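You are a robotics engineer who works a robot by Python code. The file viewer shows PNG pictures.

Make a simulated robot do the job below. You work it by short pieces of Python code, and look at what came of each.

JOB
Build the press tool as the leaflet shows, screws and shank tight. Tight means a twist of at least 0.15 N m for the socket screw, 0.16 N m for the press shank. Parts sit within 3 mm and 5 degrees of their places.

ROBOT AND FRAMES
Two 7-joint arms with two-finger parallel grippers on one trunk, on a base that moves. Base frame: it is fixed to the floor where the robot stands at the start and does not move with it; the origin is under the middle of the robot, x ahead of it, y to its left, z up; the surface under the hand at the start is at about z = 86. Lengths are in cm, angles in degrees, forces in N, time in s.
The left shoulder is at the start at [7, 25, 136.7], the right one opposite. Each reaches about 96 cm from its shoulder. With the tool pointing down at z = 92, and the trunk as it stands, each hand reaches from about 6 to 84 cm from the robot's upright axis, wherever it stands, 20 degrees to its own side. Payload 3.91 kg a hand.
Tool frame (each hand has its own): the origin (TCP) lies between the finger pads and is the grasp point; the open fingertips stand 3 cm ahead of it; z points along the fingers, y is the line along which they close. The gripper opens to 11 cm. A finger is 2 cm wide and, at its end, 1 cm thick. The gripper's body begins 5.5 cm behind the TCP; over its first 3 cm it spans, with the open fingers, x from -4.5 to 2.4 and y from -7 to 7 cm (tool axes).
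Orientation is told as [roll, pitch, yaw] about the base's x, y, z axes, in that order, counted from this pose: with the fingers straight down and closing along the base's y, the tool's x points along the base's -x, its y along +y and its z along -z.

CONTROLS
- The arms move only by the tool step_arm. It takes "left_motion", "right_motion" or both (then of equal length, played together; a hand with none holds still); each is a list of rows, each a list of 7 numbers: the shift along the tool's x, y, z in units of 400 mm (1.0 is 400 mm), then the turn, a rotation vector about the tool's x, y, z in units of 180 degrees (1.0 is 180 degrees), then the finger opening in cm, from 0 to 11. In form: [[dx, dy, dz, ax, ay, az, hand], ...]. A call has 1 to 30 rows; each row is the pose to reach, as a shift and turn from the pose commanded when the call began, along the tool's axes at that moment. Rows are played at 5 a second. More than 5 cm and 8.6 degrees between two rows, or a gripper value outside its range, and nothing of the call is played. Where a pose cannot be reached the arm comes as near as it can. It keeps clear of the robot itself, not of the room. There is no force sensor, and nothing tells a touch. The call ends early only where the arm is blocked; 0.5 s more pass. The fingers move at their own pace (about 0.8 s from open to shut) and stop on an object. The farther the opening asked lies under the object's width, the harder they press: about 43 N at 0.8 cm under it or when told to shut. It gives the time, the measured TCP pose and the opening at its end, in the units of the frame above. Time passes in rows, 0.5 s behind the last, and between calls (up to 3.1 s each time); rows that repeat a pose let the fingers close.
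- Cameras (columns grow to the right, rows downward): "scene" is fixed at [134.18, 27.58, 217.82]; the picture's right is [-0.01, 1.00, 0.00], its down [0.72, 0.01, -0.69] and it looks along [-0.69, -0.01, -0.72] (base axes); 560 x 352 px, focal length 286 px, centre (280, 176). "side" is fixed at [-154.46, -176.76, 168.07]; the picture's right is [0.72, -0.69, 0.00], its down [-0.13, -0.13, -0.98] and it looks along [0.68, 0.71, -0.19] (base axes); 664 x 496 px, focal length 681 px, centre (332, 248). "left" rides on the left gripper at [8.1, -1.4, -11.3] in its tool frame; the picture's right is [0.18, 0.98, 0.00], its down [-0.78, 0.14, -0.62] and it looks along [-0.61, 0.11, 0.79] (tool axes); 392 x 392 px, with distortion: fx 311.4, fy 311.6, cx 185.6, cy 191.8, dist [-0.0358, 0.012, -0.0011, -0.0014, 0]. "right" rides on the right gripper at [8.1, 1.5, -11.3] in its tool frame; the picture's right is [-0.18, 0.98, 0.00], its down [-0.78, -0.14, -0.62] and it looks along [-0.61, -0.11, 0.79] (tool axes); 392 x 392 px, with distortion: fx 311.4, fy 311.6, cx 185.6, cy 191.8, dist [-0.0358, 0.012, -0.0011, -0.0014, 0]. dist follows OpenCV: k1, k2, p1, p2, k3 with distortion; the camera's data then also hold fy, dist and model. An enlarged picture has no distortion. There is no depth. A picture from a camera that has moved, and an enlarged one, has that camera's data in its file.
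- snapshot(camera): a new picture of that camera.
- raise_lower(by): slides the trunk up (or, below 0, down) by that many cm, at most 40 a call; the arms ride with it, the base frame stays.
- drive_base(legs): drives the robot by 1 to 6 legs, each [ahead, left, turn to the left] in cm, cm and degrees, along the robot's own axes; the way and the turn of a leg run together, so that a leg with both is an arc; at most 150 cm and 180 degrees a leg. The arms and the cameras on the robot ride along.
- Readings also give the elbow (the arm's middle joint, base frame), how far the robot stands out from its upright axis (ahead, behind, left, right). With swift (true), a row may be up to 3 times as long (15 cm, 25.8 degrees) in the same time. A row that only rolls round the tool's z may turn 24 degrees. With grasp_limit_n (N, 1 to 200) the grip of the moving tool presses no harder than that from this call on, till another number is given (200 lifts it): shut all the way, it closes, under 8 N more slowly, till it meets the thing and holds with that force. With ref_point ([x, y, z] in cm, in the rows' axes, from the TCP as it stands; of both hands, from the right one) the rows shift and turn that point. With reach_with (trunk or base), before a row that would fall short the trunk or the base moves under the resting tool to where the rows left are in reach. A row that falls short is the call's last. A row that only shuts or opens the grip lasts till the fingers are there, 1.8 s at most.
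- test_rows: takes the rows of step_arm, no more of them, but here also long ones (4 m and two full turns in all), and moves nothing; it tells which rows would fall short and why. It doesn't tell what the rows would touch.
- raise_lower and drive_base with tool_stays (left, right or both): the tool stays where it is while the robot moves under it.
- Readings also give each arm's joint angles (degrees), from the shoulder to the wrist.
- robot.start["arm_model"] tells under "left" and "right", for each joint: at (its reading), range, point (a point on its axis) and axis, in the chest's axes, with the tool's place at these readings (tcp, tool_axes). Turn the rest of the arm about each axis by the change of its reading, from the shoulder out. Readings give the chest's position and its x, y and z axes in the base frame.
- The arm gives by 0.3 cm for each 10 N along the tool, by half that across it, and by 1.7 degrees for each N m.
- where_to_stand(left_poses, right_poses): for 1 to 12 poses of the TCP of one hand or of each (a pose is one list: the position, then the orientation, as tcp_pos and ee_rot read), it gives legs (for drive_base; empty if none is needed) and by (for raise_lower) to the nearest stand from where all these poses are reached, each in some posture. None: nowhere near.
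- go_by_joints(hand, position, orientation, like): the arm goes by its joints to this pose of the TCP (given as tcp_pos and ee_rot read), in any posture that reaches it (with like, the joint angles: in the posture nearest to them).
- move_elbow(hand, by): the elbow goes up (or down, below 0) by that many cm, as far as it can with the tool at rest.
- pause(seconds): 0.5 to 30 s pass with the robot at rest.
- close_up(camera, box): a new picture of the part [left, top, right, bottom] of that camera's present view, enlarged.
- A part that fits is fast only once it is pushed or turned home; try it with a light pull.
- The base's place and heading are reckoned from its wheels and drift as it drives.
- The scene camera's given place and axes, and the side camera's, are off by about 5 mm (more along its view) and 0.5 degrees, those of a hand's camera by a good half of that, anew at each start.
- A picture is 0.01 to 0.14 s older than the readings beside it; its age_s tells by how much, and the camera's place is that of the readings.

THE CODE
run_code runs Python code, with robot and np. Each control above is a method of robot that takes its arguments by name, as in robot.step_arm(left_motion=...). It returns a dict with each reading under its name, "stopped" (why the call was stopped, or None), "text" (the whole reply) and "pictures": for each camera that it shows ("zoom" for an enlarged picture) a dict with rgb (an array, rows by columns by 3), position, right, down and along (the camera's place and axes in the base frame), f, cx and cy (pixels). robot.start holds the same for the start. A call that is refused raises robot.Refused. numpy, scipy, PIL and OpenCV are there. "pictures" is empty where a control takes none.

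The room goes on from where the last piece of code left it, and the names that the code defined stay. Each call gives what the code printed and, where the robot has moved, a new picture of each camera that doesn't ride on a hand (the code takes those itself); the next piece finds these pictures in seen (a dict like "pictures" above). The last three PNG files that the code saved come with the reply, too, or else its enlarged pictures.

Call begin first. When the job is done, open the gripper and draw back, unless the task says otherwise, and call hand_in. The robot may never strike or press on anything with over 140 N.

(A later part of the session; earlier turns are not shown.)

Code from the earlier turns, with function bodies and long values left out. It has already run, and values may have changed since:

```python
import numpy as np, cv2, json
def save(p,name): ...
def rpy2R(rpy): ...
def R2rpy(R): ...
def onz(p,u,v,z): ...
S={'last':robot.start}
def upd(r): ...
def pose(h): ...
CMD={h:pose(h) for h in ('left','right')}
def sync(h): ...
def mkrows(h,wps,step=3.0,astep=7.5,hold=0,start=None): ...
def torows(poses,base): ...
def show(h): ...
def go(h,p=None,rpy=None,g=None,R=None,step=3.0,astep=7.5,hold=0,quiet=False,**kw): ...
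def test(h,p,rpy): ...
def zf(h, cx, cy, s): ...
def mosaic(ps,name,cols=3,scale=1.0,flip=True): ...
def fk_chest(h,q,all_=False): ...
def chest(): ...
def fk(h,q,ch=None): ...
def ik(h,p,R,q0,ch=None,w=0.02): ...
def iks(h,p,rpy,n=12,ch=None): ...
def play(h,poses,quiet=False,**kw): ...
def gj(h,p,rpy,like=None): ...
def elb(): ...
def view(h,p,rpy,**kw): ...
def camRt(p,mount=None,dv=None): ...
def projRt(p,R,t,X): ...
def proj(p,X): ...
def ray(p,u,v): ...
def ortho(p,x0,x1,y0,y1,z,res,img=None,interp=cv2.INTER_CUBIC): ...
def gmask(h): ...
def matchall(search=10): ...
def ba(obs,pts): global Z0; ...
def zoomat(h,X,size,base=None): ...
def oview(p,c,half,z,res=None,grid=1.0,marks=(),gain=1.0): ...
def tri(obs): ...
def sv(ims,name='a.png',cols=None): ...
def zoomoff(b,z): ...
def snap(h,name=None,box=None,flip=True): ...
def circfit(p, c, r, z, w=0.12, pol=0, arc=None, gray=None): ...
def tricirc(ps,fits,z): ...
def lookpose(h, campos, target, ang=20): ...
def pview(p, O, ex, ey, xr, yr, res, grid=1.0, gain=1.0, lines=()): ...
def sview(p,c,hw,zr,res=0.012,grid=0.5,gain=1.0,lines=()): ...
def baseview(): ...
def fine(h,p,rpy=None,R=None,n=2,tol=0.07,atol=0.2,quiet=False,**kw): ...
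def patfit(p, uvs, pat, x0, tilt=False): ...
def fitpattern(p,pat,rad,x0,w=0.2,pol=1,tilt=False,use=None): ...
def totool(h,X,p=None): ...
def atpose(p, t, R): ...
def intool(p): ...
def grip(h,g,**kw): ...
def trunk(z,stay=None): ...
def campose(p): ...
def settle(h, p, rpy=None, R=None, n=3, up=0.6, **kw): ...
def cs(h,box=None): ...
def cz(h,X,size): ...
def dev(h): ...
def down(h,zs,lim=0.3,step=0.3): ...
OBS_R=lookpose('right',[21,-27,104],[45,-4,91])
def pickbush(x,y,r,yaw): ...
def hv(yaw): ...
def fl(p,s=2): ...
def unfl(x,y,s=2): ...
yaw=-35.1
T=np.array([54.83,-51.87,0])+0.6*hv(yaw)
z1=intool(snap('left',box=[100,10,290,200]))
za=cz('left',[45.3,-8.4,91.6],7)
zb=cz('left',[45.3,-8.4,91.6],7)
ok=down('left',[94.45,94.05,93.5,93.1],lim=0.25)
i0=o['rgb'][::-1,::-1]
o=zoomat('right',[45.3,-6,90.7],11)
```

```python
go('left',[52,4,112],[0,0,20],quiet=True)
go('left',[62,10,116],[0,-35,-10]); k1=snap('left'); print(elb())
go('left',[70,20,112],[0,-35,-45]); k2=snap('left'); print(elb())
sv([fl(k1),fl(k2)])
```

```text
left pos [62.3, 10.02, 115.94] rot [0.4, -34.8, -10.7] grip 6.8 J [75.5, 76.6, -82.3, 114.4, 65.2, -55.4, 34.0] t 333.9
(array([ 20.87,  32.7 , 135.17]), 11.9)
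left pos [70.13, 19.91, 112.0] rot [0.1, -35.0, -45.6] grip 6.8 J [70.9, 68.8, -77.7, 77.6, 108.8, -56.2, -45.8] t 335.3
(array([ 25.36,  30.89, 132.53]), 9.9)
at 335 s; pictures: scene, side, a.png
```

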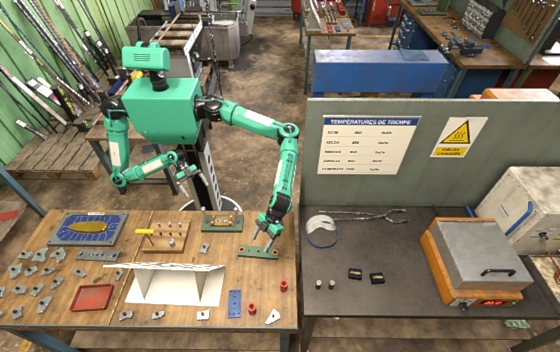

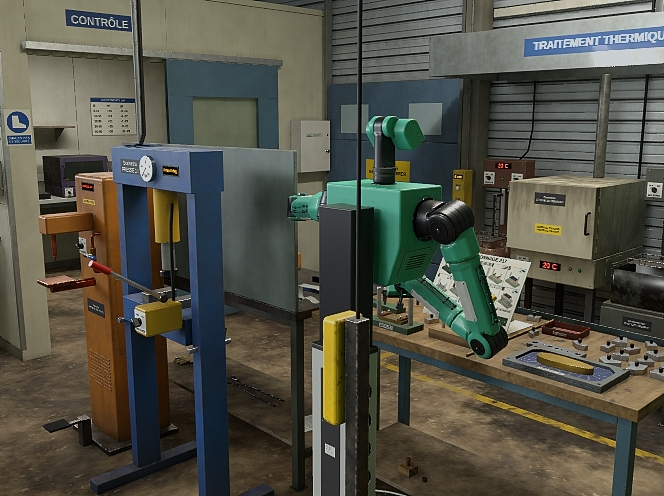

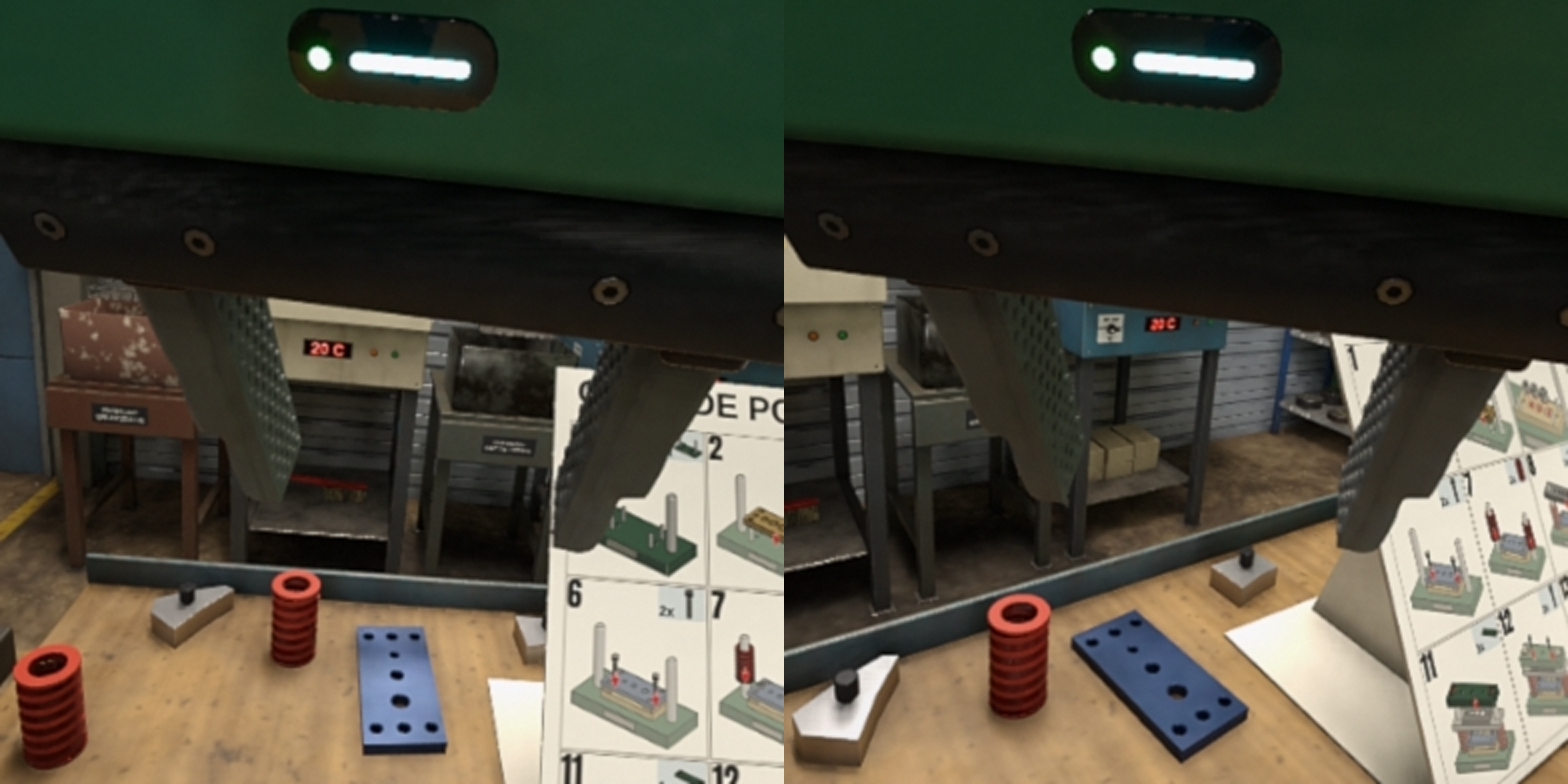

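```python
for n,a,b_ in [('row6 corner',(563,579),(1390,540)),('row11 corner',(559,749),(1417,652)),('foot corner',(488,680),(1226,634)),('spring2 top',(296,582),(1019,610)),('blue c',(446,744),(1247,712))]:
    print(n,tri([(k1,*unfl(*a)),(k2,*unfl(b_[0]-784,b_[1]))]).round(2))
sc=snap('scene'); zs=snap('scene',box=[190,245,250,290]); save(zs,'a.png')
# top-left corner: ray from k1 against the edge line
o,d=ray(k1,*unfl(557,366)); print([(o+d*t).round(1) for t in (26,28,30,32,34,36)])
o,d=ray(k2,*unfl(1331-784,336)); print([(o+d*t).round(1) for t in (22,24,26,28,30,32)])
print(onz(sc,225,265,110),onz(sc,225,265,114))
```

```text
row6 corner [ 77.17   0.39 101.38]
row11 corner [7.388e+01 2.000e-02 9.465e+01]
foot corner [88.43  0.35 86.01]
spring2 top [90.68 15.9  92.25]
blue c [81.59  4.35 86.41]
[array([ 73.2,   3.9, 115. ]), array([ 75. ,   3.3, 114.6]), array([ 76.9,   2.7, 114.1]), array([ 78.8,   2.2, 113.7]), array([ 80.6,   1.6, 113.3]), array([ 82.5,   1. , 112.8])]
[array([ 73.8,  11.9, 113. ]), array([ 75.1,  10.4, 112.6]), array([ 76.4,   8.8, 112.3]), array([ 77.6,   7.3, 111.9]), array([ 78.9,   5.8, 111.6]), array([ 80.1,   4.3, 111.3])]
[ 80.95021855   4.69040908 110.        ] [ 82.92498321   5.53958701 114.        ]
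at 335 s; pictures: a.png
```

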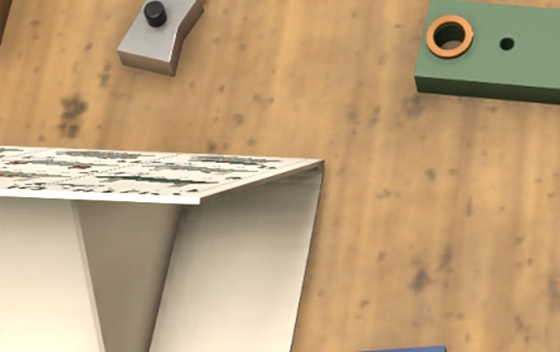

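```python
go('left',[68,16,110],[0,0,5])
go('right',[35,-22,110],[0,-48,52])
r=upd(robot.drive_base(legs=[[0,0,-20]],tool_stays='left')); sync('left'); sync('right'); print(r['text'])
trunk(129,'left'); print(elb(),S['last']['right_elbow'])
```

```text
left pos [68.05, 15.97, 109.95] rot [0.3, 0.2, 4.9] grip 6.8 J [82.2, 57.7, -90.4, 78.3, 87.0, -82.4, 25.8] t 337.5
right pos [35.06, -22.08, 109.95] rot [-0.1, -48.1, 51.9] grip 11.02 J [26.6, 15.3, -74.1, 138.3, 5.9, -86.8, 34.5] t 338.6
clock: 342.0
left_tcp_pos: [68.27, 15.75, 109.9]
left_ee_rot: [0.5, 0.0, 4.6]
left_grip_width: 6.8
left_joint angles: [78.1, 90.3, -90.0, 92.1, 89.1, -78.2, 26.8]
left_elbow: [33.51, 27.52, 137.05]
right_tcp_pos: [36.3, -33.7, 109.85]
right_ee_rot: [-0.1, -48.0, 31.7]
right_grip_width: 11.02
right_joint angles: [26.9, 15.3, -74.0, 138.4, 6.2, -86.9, 34.7]
right_elbow: [14.64, -71.18, 102.82]
trunk travel left (down, up): [-80.8, 13.2]
robot x, y, heading: [2.52, -31.0, -20.1]
stands out: [50.0, 29.0, 72.3, 41.7]
chest position: [3.31, -30.66, 137.23]
chest axes: [[0.938, -0.3465, -0.0024], [0.3465, 0.938, -0.002], [0.0029, 0.001, 1.0]]
trunk None [3.32, -30.66, 129.25] [68.26, 15.77, 109.92] [36.07, -33.67, 101.67]
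(array([ 32.95,  27.58, 129.64]), 11.4) [14.56, -70.95, 94.55]
at 344 s; pictures: scene, side
```

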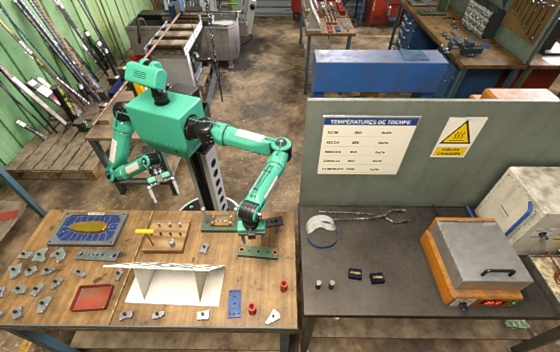

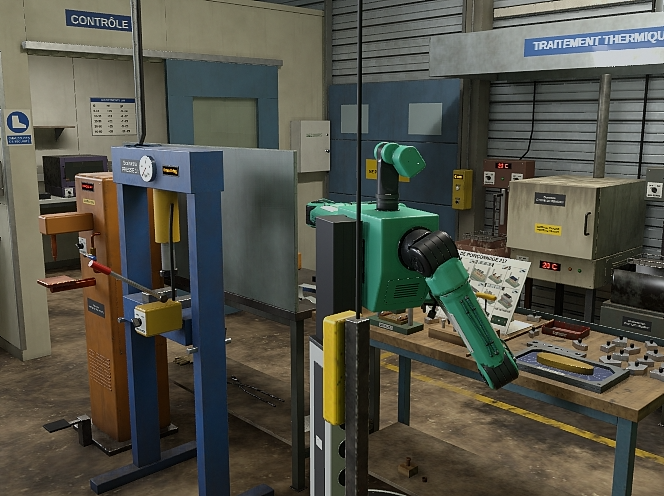

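```python
print(test('left',[87,7.6,89.1],[0,0,5]))
go('left',[83,12,104],[0,0,5],g=7.0); print(elb())
settle('left',[84.5,8.3,99],[0,0,5]); print(elb())
b=cs('left'); z=cz('left',[87,7.6,87],14)
BP=np.array([(4.7,1.9),(4.7,0),(4.7,-1.9),(-4.7,1.9),(-4.7,0),(-4.7,-1.9)])
x,e,F=fitpattern(z,BP,.47,[87,7.65,86.9,4.7],w=0.3,pol=1); print(x.round(3),e)
sv([b['rgb'][::-1,::-1],oview(z,(87,7.6),(7,4.5),86.9,res=0.02,marks=[f[:3] for f in F],gain=1.2)])
```

```text
every row is in reach
left pos [83.04, 12.13, 104.12] rot [0.1, 0.1, 5.0] grip 7.02 J [80.8, 68.0, -85.2, 61.3, 88.6, -85.1, 18.4] t 345.7
(array([ 46.15,  18.51, 126.56]), 24.3)
settle [-0.04  0.06  0.11] [0.14 0.04 0.  ] left pos [84.62, 8.24, 99.04] rot [0.1, 0.0, 5.0] grip 7.02 J [76.2, 62.8, -85.0, 58.3, 88.3, -80.4, 20.6] t 348.8
(array([ 48.56,  16.24, 124.58]), 27.6)
[87.095  7.483 87.064  4.78 ] 0.07998642179275837
at 349 s; pictures: scene, side, a.png
```

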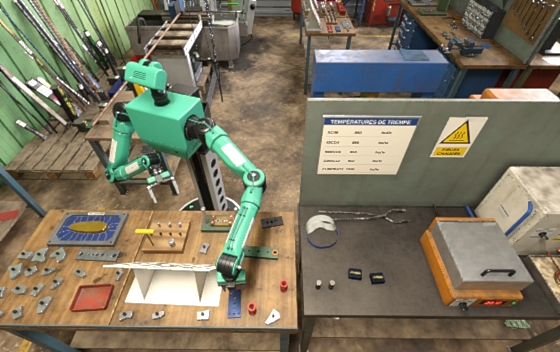

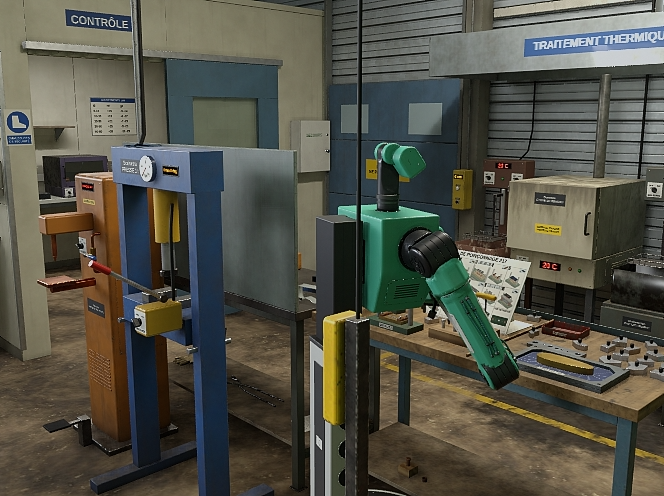

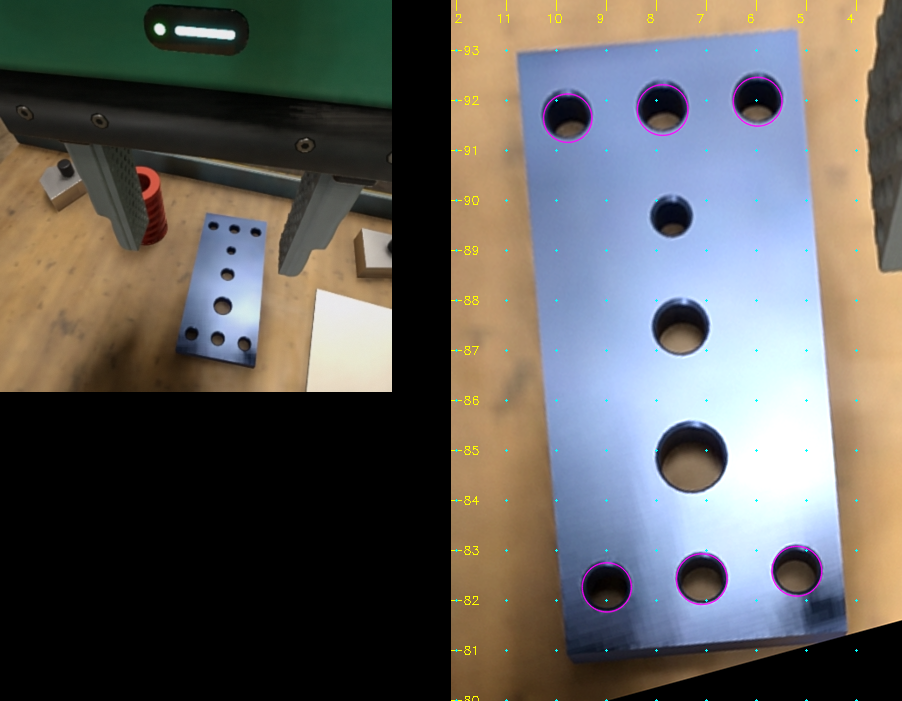

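```python
go('left',[87.1,7.5,97],[0,0,4.78],quiet=True); go('left',[87.1,7.5,93],step=1.5); print(elb())
zs=snap('scene',box=[195,235,265,310]); save(zs,'a.png')
```

```text
left pos [87.19, 7.42, 93.12] rot [0.1, 0.0, 5.0] grip 7.02 J [72.6, 54.7, -86.4, 44.9, 90.3, -75.2, 15.1] t 350.7
(array([ 51.01,  11.66, 122.03]), 32.7)
at 351 s; pictures: scene, side, a.png
```

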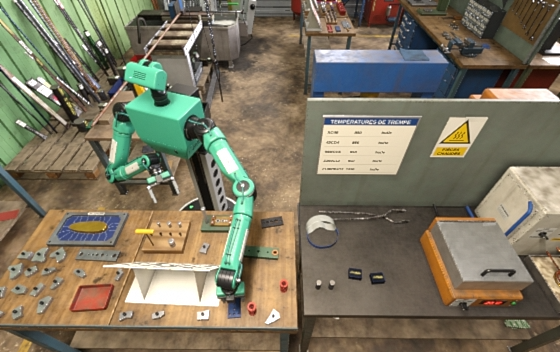

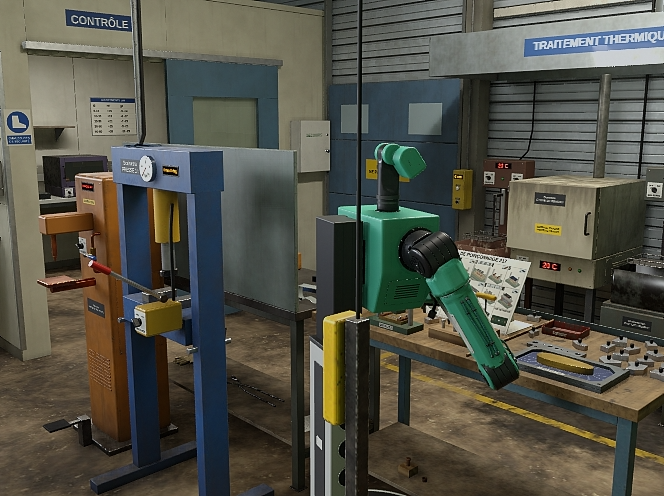

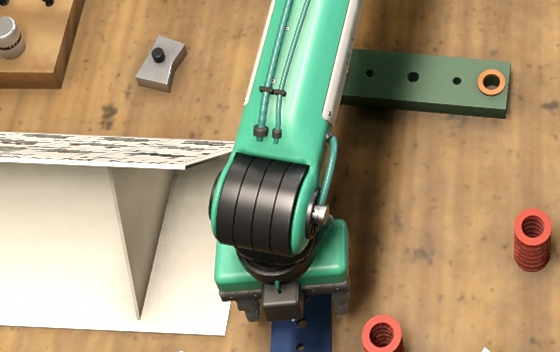

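```python
go('left',[87.08,7.52,89.25],step=1)
grip('left',0,grasp_limit_n=60)
go('left',CMD['left'][0]+[0,0,2],step=1,quiet=True); go('left',[86.5,8,100],step=2); go('left',[70,14,110]); print(elb())
zt=intool(snap('left',box=[110,0,330,240]))
BP9=np.vstack([BP[3:],[(2.5,0),(.3,0),(-2.3,0)]]); 
x,e,F=fitpattern(zt,BP9,[.49]*3+[.42,.56,.7],[0,0.0,-2.2,0],tilt=False,pol=1,w=0.2); print(x.round(3),e,[f.round(3) for f in F])
sv([oview(zt,(0,0),(7,4),x[2],res=0.018,marks=[f[:3] for f in F],gain=1.5)])
```

```text
left pos [87.16, 7.42, 89.34] rot [0.1, 0.0, 5.0] grip 7.02 J [69.0, 52.1, -85.4, 40.6, 90.7, -72.3, 13.1] t 352.0
grip left 5.58 [87.18, 7.47, 89.38] [-0.1, -0.1, 5.1]
left pos [86.51, 7.95, 100.05] rot [-0.3, -0.1, 5.0] grip 5.58 J [77.4, 59.4, -84.2, 52.2, 88.2, -81.8, 17.8] t 355.8
left pos [70.04, 13.99, 110.06] rot [-0.3, -0.1, 4.9] grip 5.58 J [80.3, 88.5, -79.5, 91.6, 89.9, -90.5, 28.3] t 358.4
(array([ 34.85,  26.75, 129.21]), 12.4)
[-0.026  0.032 -2.19   0.263] 0.9395219464366368 [array([-4.741,  1.929,  0.46 ,  0.005]), array([-4.726, -0.027,  0.445,  0.008]), array([-4.681e+00, -1.857e+00,  4.980e-01,  3.000e-03]), array([2.54 , 0.022, 0.411, 0.011]), array([0.292, 0.033, 0.588, 0.011]), array([-2.36 ,  0.029,  0.694,  0.004])]
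at 358 s; pictures: scene, side, a.png
```

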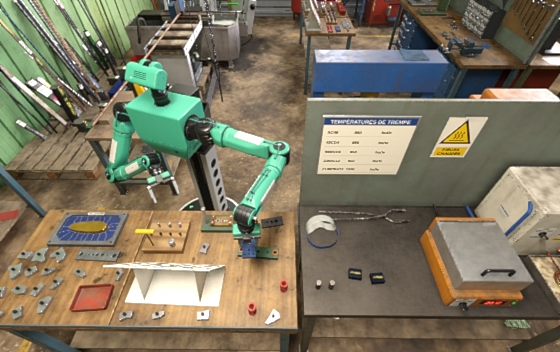

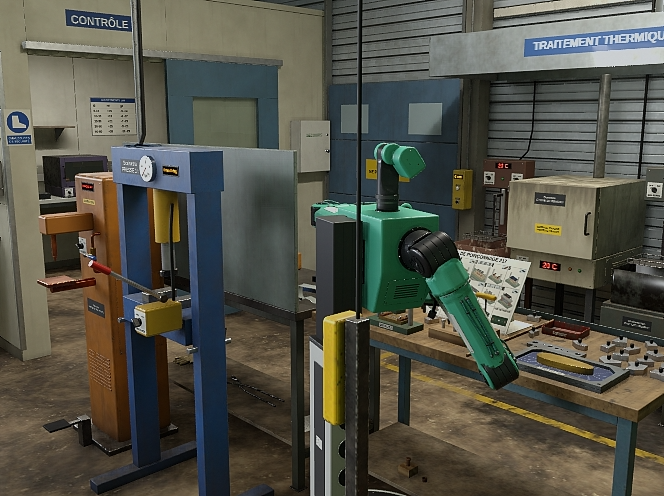

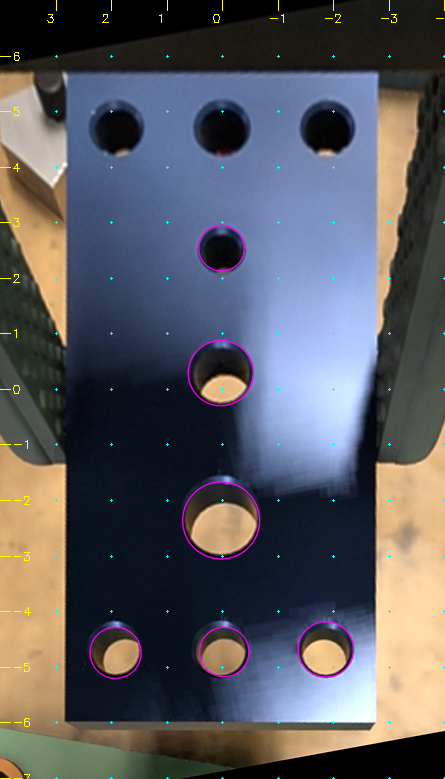

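```python
trunk(140,'left')
r=upd(robot.drive_base(legs=[[0,0,20]],tool_stays='left')); sync('left'); sync('right'); print(r['robot x, y, heading'],r['stopped']); show('right'); print(elb())
go('right',[34,-22,106],[0,-48,52],quiet=True); go('right',*OBS_R)
go('left',[58,6,108],[0,0,45],quiet=True); print(elb())
settle('left',[45.28,-3.72,106],[0,0,90]); print(elb())
za=cz('left',[45.31,-8.385,91.6],7)
o=zoomat('right',[45.3,-3.7,91],13)
sv([oview(za,(45.3,-8.4),(3,1.6),91.55,res=0.01,grid=0.5,gain=1.4),oview(o,(45.3,-3.7),(3.5,7),91.55,res=0.02)])
```

```text
trunk None [3.31, -30.55, 139.73] [69.88, 14.1, 110.0] [36.05, -33.56, 112.63]
[3.05, -30.74, -0.2] None
right pos [35.05, -22.12, 112.69] rot [-0.1, -48.1, 51.8] grip 11.02 J [26.7, 15.2, -74.2, 138.4, 5.9, -87.0, 34.7] t 363.9
(array([ 34.83,  25.33, 135.96]), 13.8)
right pos [32.05, -18.44, 102.7] rot [-0.2, -48.5, 44.2] grip 11.02 J [15.0, 13.3, -81.8, 126.0, -14.9, -77.6, 41.5] t 366.5
(array([ 29.68,  28.73, 135.21]), 10.4)
settle [ 0.11 -0.13  0.02] [-0.19  0.13 -0.3 ] left pos [45.27, -3.71, 106.03] rot [-0.3, -0.2, 90.2] grip 5.58 J [69.2, 62.4, -92.8, 127.2, 68.6, -79.3, 157.5] t 372.5
(array([ 28.75,  28.65, 132.7 ]), 10.6)
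at 373 s; pictures: scene, side, a.png
```

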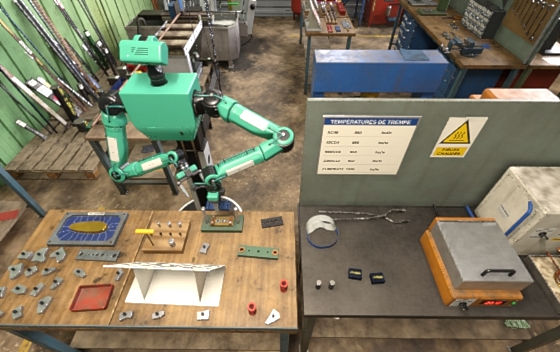

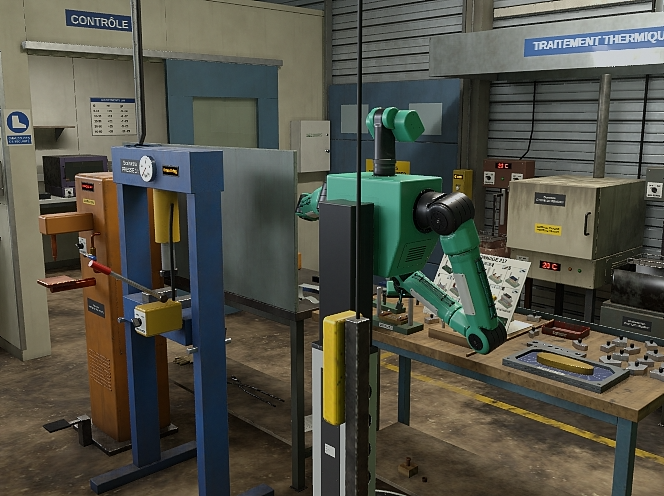

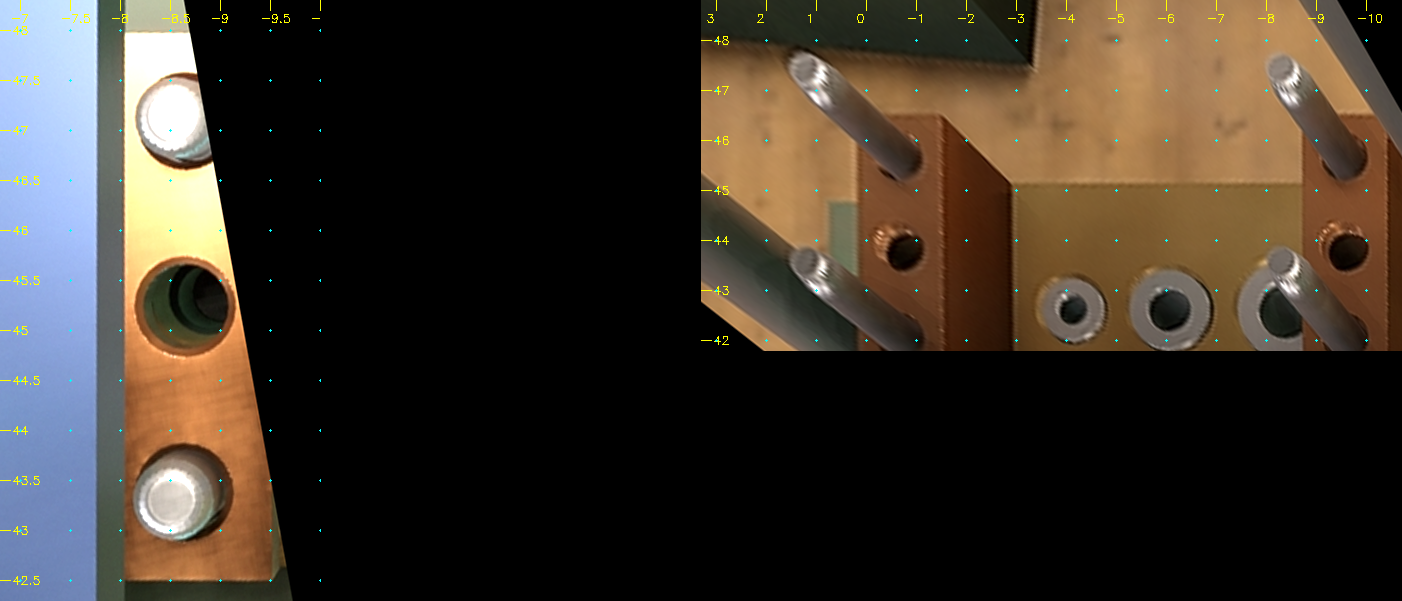

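```python
settle('left',[45.26,-3.8,95.1],[0,0,90],step=2)
zb=cz('left',[45.3,-8.4,92],6)
o=zoomat('right',[44.5,-8.4,91.7],5)
zt=95.1-2.2
sv([oview(zb,(45.3,-8.4),(3,1.4),91.55,res=0.01,grid=0.5,gain=1.6),oview(zb,(45.3,-8.4),(3,1.4),zt,res=0.01,grid=0.5,gain=1.6),sview(o,(43.4,-8.4),2.0,(90,94),res=0.008,grid=0.2,gain=1.6)])
```

```text
settle [ 0.02  0.03 -0.07] [ 0.09 -0.08  0.34] left pos [45.19, -3.83, 95.19] rot [-0.1, 0.0, 89.8] grip 5.58 J [60.3, 57.6, -98.2, 117.5, 58.6, -69.3, 157.0] t 375.7
at 376 s; pictures: scene, side, a.png
```

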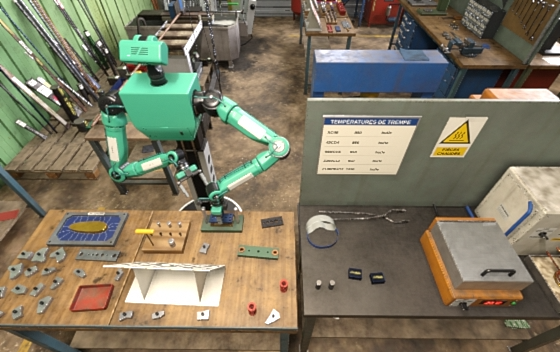

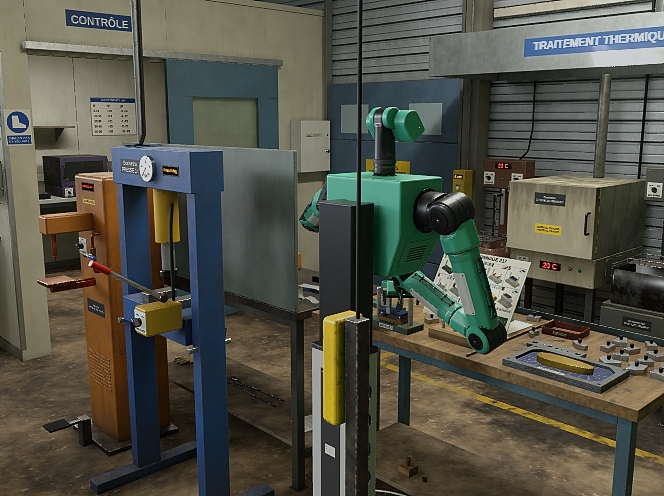

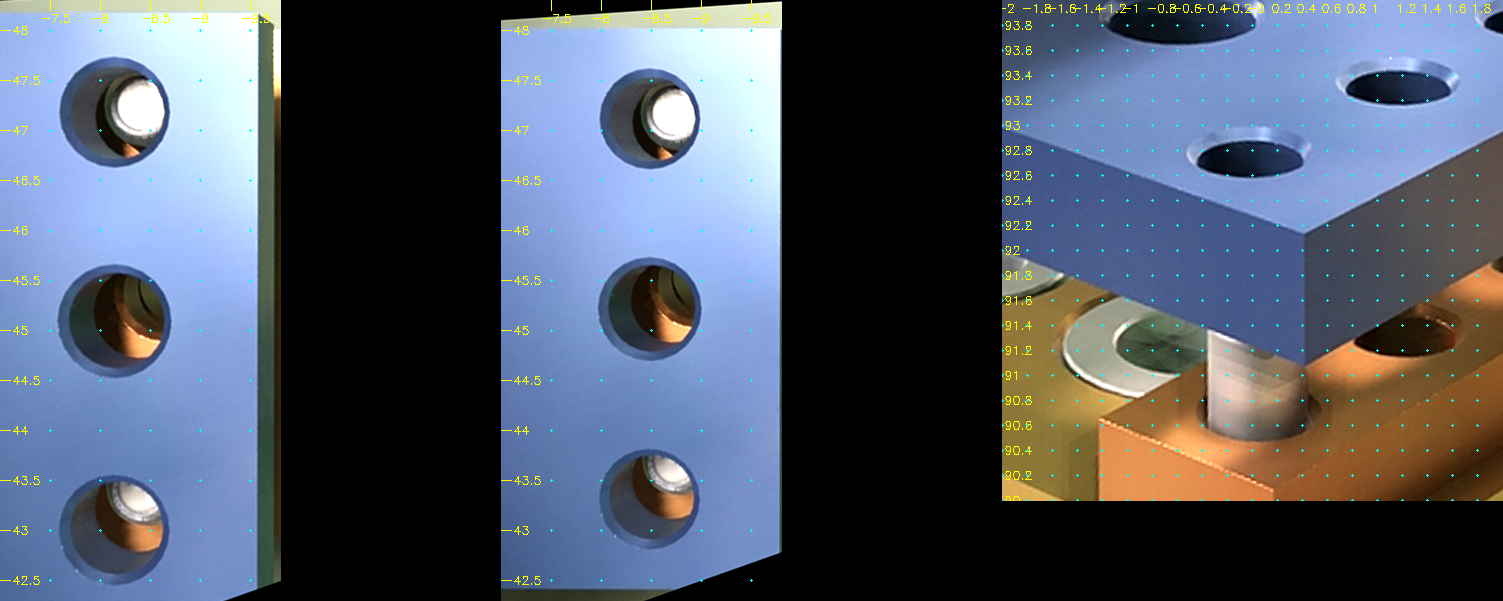

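```python
go('left',CMD['left'][0]+[0.09,0.03,0],quiet=True)
ok=down('left',[94.6,94.25,93.95],lim=0.25)
o=zoomat('right',[45.3,-6,91],10); i0=o['rgb'][::-1,::-1]
if ok:
    grip('left',7.0); go('left',CMD['left'][0]*[1,1,0]+[0,0,108],step=2,quiet=True)
o=zoomat('right',[45.3,-3.7,91],14)
sv([i0,o['rgb'][::-1,::-1]])
```

```text
94.6 [-0.03 -0.09 -0.01] [ 0.   0.1 -0.1]
94.25 [ 0.01 -0.06  0.02] [ 0.   0.2 -0.1]
93.95 [-0.03 -0.05  0.12] [0.1 0.2 0.1]
grip left 6.96 [45.24, -3.73, 93.91] [-0.2, 0.0, 90.0]
at 381 s; pictures: scene, side, a.png
```

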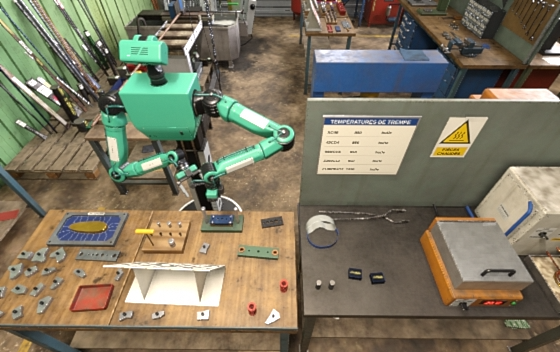

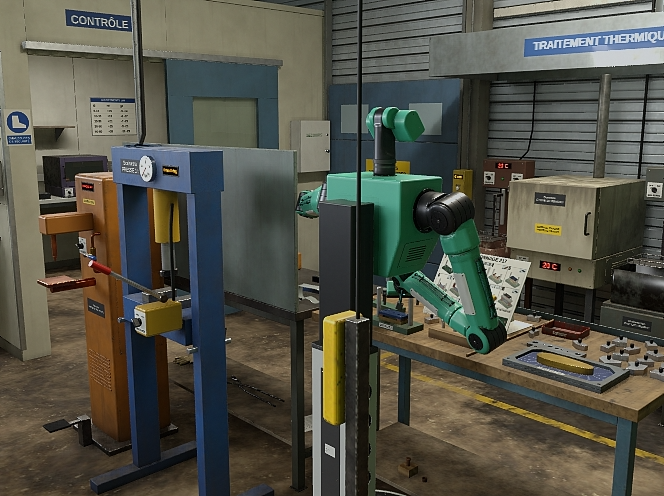

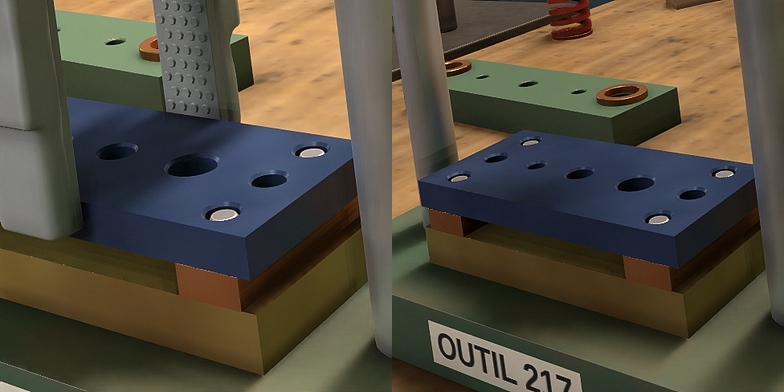

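```python
OBS_B=lookpose('right',[24,-45,104],[54,-31,90]); print(OBS_B,test('right',*OBS_B))
OBS_B=lookpose('right',[25,-33,102],[54,-31,90]); print(OBS_B,test('right',*OBS_B))
go('right',*OBS_B); print(S['last']['right_elbow'])
ob=snap('right'); o1=zoomat('right',[54.4,-26,90.5],9,ob); o2=zoomat('right',[54.4,-36,90.5],9,ob)
go('left',[50,-15,112],[0,0,30],quiet=True); settle('left',[48,-30,104],[0,0,0],g=7)
b=cs('left'); l1=cz('left',[54.4,-26,91],8); l2=cz('left',[54.4,-34,91],8)
mosaic([ob,o1,o2,b,l1,l2],'a.png',3,1.2)
```

```text
(array([ 37.13138485, -40.52731494, 102.23596473]), [0, np.float64(-47.07720450682487), np.float64(25.016893478100023)]) every row is in reach
(array([ 38.8759821 , -33.54659867, 100.35429322]), [0, np.float64(-47.56855045737713), np.float64(3.945186229037563)]) every row is in reach
right pos [38.83, -33.54, 100.36] rot [-0.1, -47.6, 4.0] grip 11.02 J [5.4, 21.1, -67.9, 128.3, -30.3, -89.2, 61.7] t 383.1
[14.11, -68.53, 102.55]
settle [ 0.02 -0.14 -0.11] [ 0.24 -0.2  -0.03] left pos [47.97, -29.93, 104.01] rot [-0.2, 0.3, 0.0] grip 6.96 J [73.8, 21.1, -98.5, 109.3, 70.9, -81.7, 90.9] t 389.3
at 389 s; pictures: scene, side, a.png
```

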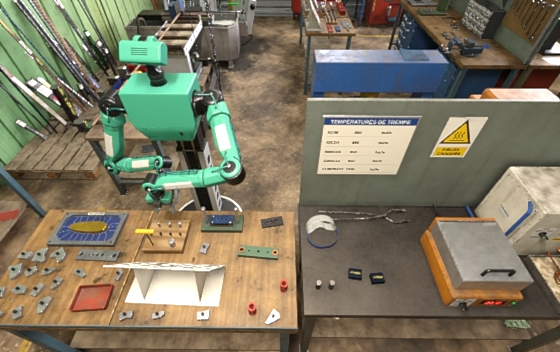

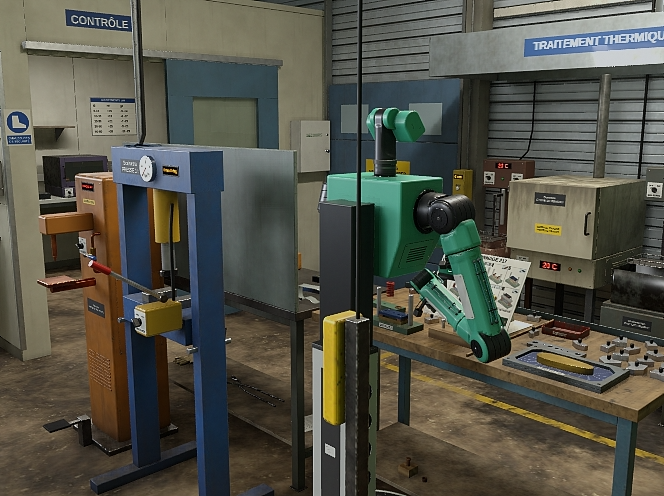

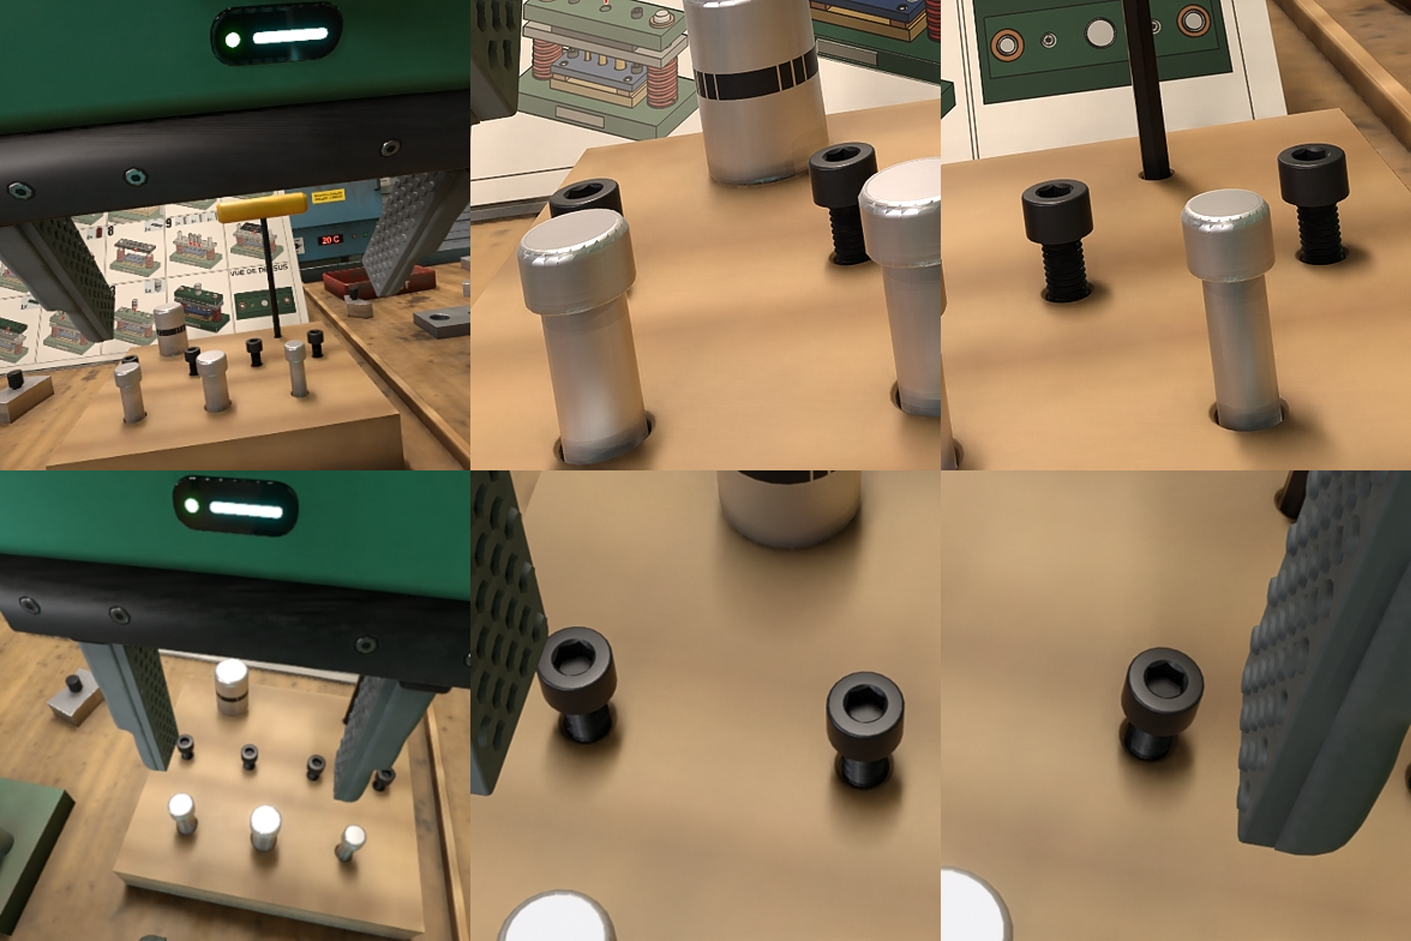

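```python
ims=[];SC=[]
for p,c in((l1,(54.45,-23.7)),(l1,(54.45,-28.7)),(l2,(54.45,-33.7))):
    f=circfit(p,c,0.58,91.1,w=0.2,pol=1,arc=(-80,80)); ims.append(oview(p,c,1.0,91.1,res=0.006,grid=0.5,gain=1.8)); print(f)
ims+=[sview(o2,(54.45,-33.7),1.2,(88.6,92),res=0.008,grid=0.5,gain=1.8),sview(o2,(60.06,-36.2),1.2,(88.6,92),res=0.008,grid=0.5,gain=1.8)]
sv(ims)
```

```text
[ 5.45276216e+01 -2.37524399e+01  6.50274075e-01  1.32558222e-02]
[ 5.44255520e+01 -2.87452861e+01  6.93052469e-01  2.47889432e-02]
[ 5.46337787e+01 -3.36991305e+01  5.45332862e-01  2.32806187e-02]
at 389 s; pictures: a.png
```

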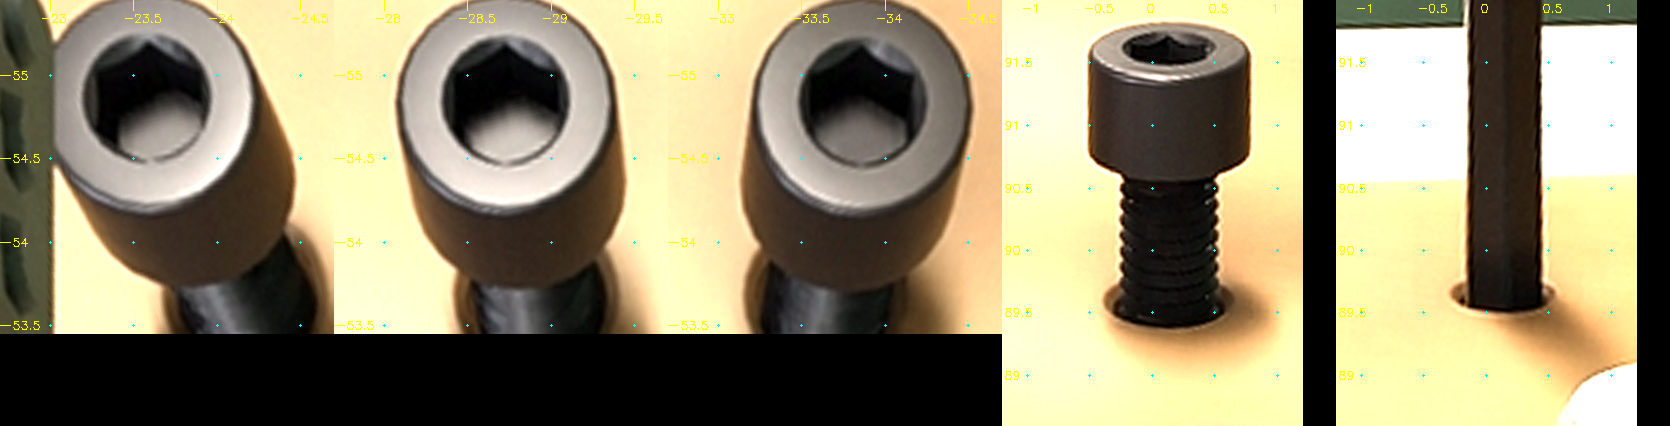

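```python
def headfit(p,c,z,r=0.64):
    # ring of the socket's chamfer and the far rim of the head
    f=circfit(p,c,0.38,z,w=0.16,pol=1); f=circfit(p,f,0.38,z,w=0.08,pol=1); return f
settle('left',[54.6,-23.65,97],[0,0,0],g=2.6)
z=cz('left',[54.6,-23.65,91.4],3); f=headfit(z,(54.6,-23.65),91.55); print(f)
o=zoomat('right',[54.6,-23.65,92.5],6)
sv([oview(z,(54.6,-23.65),1.2,91.55,res=0.006,grid=0.5,marks=[f[:3],(f[0],f[1],.65)],gain=1.6),sview(o,(54.6,-23.65),2,(89,95),res=0.012)])
```

```text
settle [-0.01  0.08 -0.02] [-0.12  0.3  -0.01] left pos [54.72, -23.64, 97.1] rot [-0.1, -0.1, 0.0] grip 2.61 J [69.9, 26.7, -100.8, 98.4, 68.3, -73.7, 76.7] t 392.0
[ 5.44378145e+01 -2.37096295e+01  3.76575614e-01  1.93759475e-03]
at 392 s; pictures: scene, side, a.png
```

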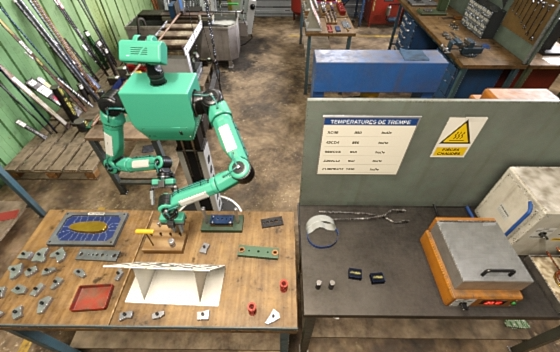

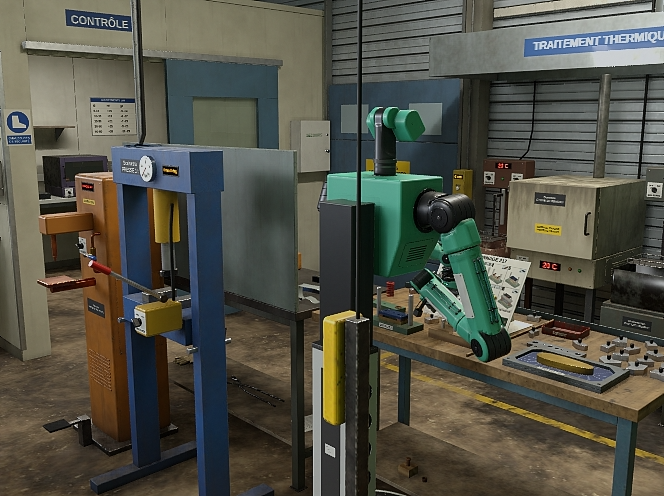

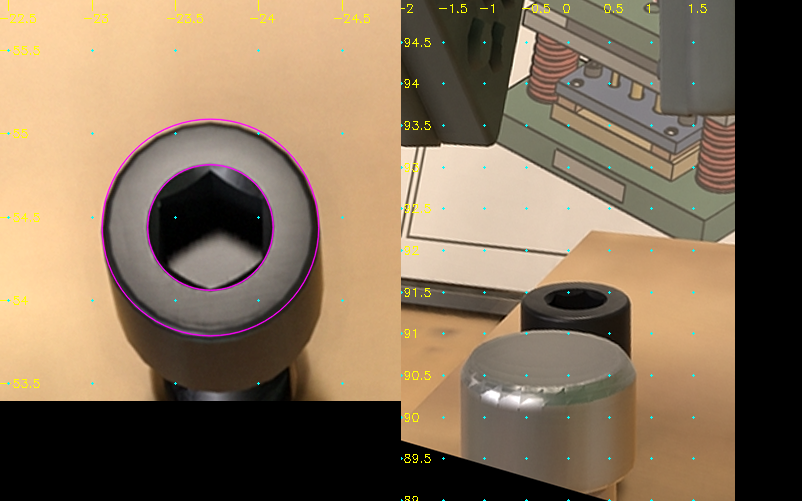

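```python
go('left',[54.5,-23.71,93.7],step=1)
grip('left',0,grasp_limit_n=30)
go('left',CMD['left'][0]+[0,0,4],step=0.7,quiet=True); go('left',CMD['left'][0]+[0,0,3],quiet=True); show('left')
o=zoomat('right',[54.5,-23.7,96],7)
z1=intool(snap('left',box=[160,70,240,150])); f=headfit(z1,(0,0),-2.2); print(f)
sv([oview(z1,(0,0),1.5,-2.2,res=0.007,grid=0.5,marks=[f[:3]],gain=1.6),sview(o,(54.5,-23.7),2,(92.5,99.5),res=0.012,gain=1.3)])
```

```text
left pos [54.46, -23.78, 93.66] rot [-0.1, -0.2, 0.0] grip 2.61 J [67.7, 25.5, -102.4, 95.4, 66.4, -70.9, 76.3] t 393.4
grip left 1.16 [54.47, -23.73, 93.71] [-0.1, 0.0, 0.0]
left pos [54.36, -23.68, 100.68] rot [-0.1, 0.0, 0.0] grip 1.16 J [73.2, 27.7, -99.7, 101.8, 71.3, -76.3, 77.8] t 396.9
[-0.20932466 -0.05978286  0.35106684  0.00143122]
at 397 s; pictures: scene, side, a.png
```

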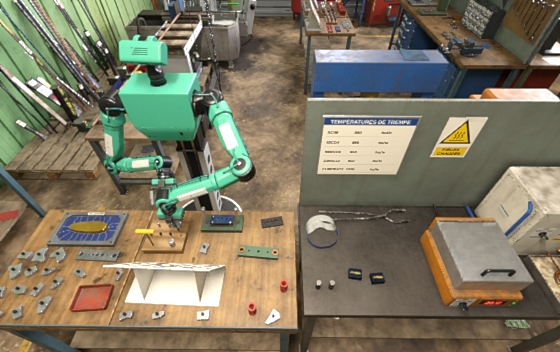

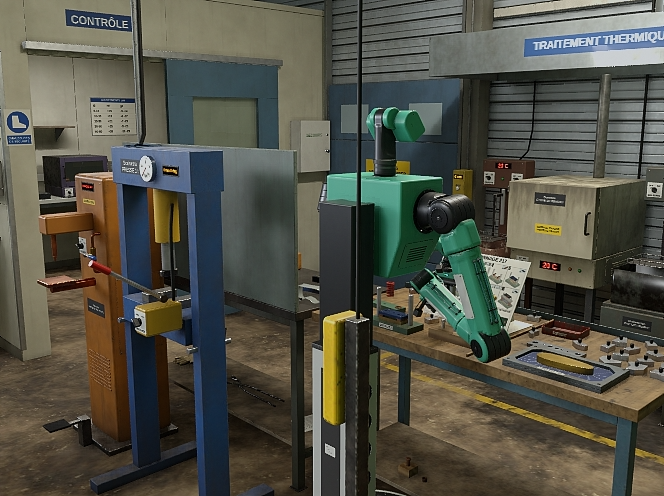

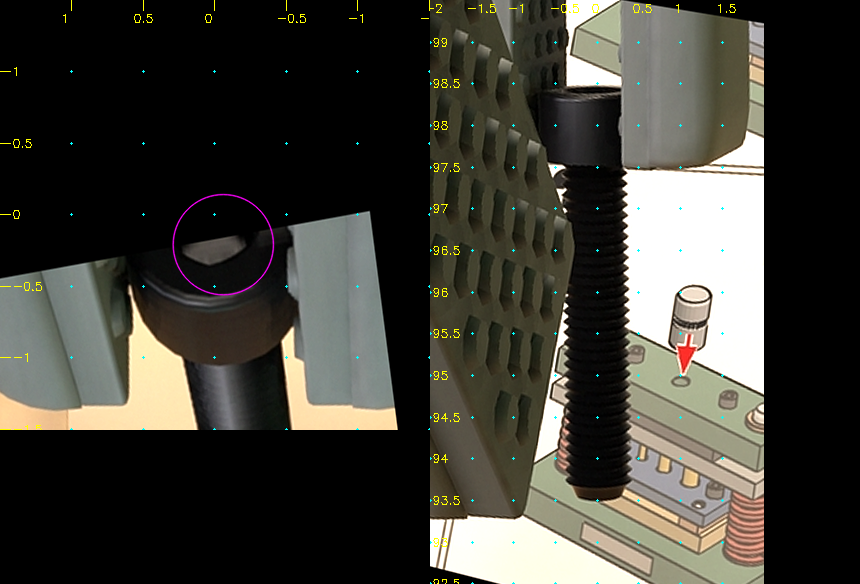

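```python
ZBL=91.75
go('left',[54,-20,111],quiet=True); go('left',[45.35,1.0,111],[0,0,-45],quiet=True); print(elb())
go('right',*OBS_R)
settle('left',[45.35,1.0,99.5],[0,0,-45],step=2)
def tipviews(c,zp,zt,size=4.0,res=0.006,hw=1.3):
    # both cameras, rectified on upright planes through c
    a=cz('left',[c[0],c[1],(zp+zt)/2],size); o=zoomat('right',[c[0],c[1],(zp+zt)/2],size)
    for p in(a,o):
        oo=camRt(p)[1]; d=np.array([c[0]-oo[0],c[1]-oo[1]]); d/=np.linalg.norm(d); print('right dir',np.round([d[1],-d[0]],2))
    return [sview(a,c,hw,(zp-1.6,zt+1.6),res=res,grid=0.5,gain=1.7),sview(o,c,hw,(zp-1.6,zt+1.6),res=res,grid=0.5,gain=1.5)]
sv(tipviews((45.35,1.0),ZBL,92.4))
```

```text
(array([ 24.95,  31.17, 137.62]), 9.9)
right pos [31.97, -18.4, 102.74] rot [0.1, -48.7, 43.7] grip 11.02 J [14.8, 13.2, -81.7, 126.0, -15.0, -77.4, 41.6] t 402.7
settle [0.   0.03 0.07] [ 0.01 -0.13  0.05] left pos [45.29, 0.86, 99.47] rot [0.1, 0.0, -45.0] grip 1.16 J [71.8, 65.1, -106.0, 120.6, 65.0, -66.8, 17.1] t 406.5
right dir [-0.6 -0.8]
right dir [ 0.76 -0.66]
at 407 s; pictures: scene, side, a.png
```

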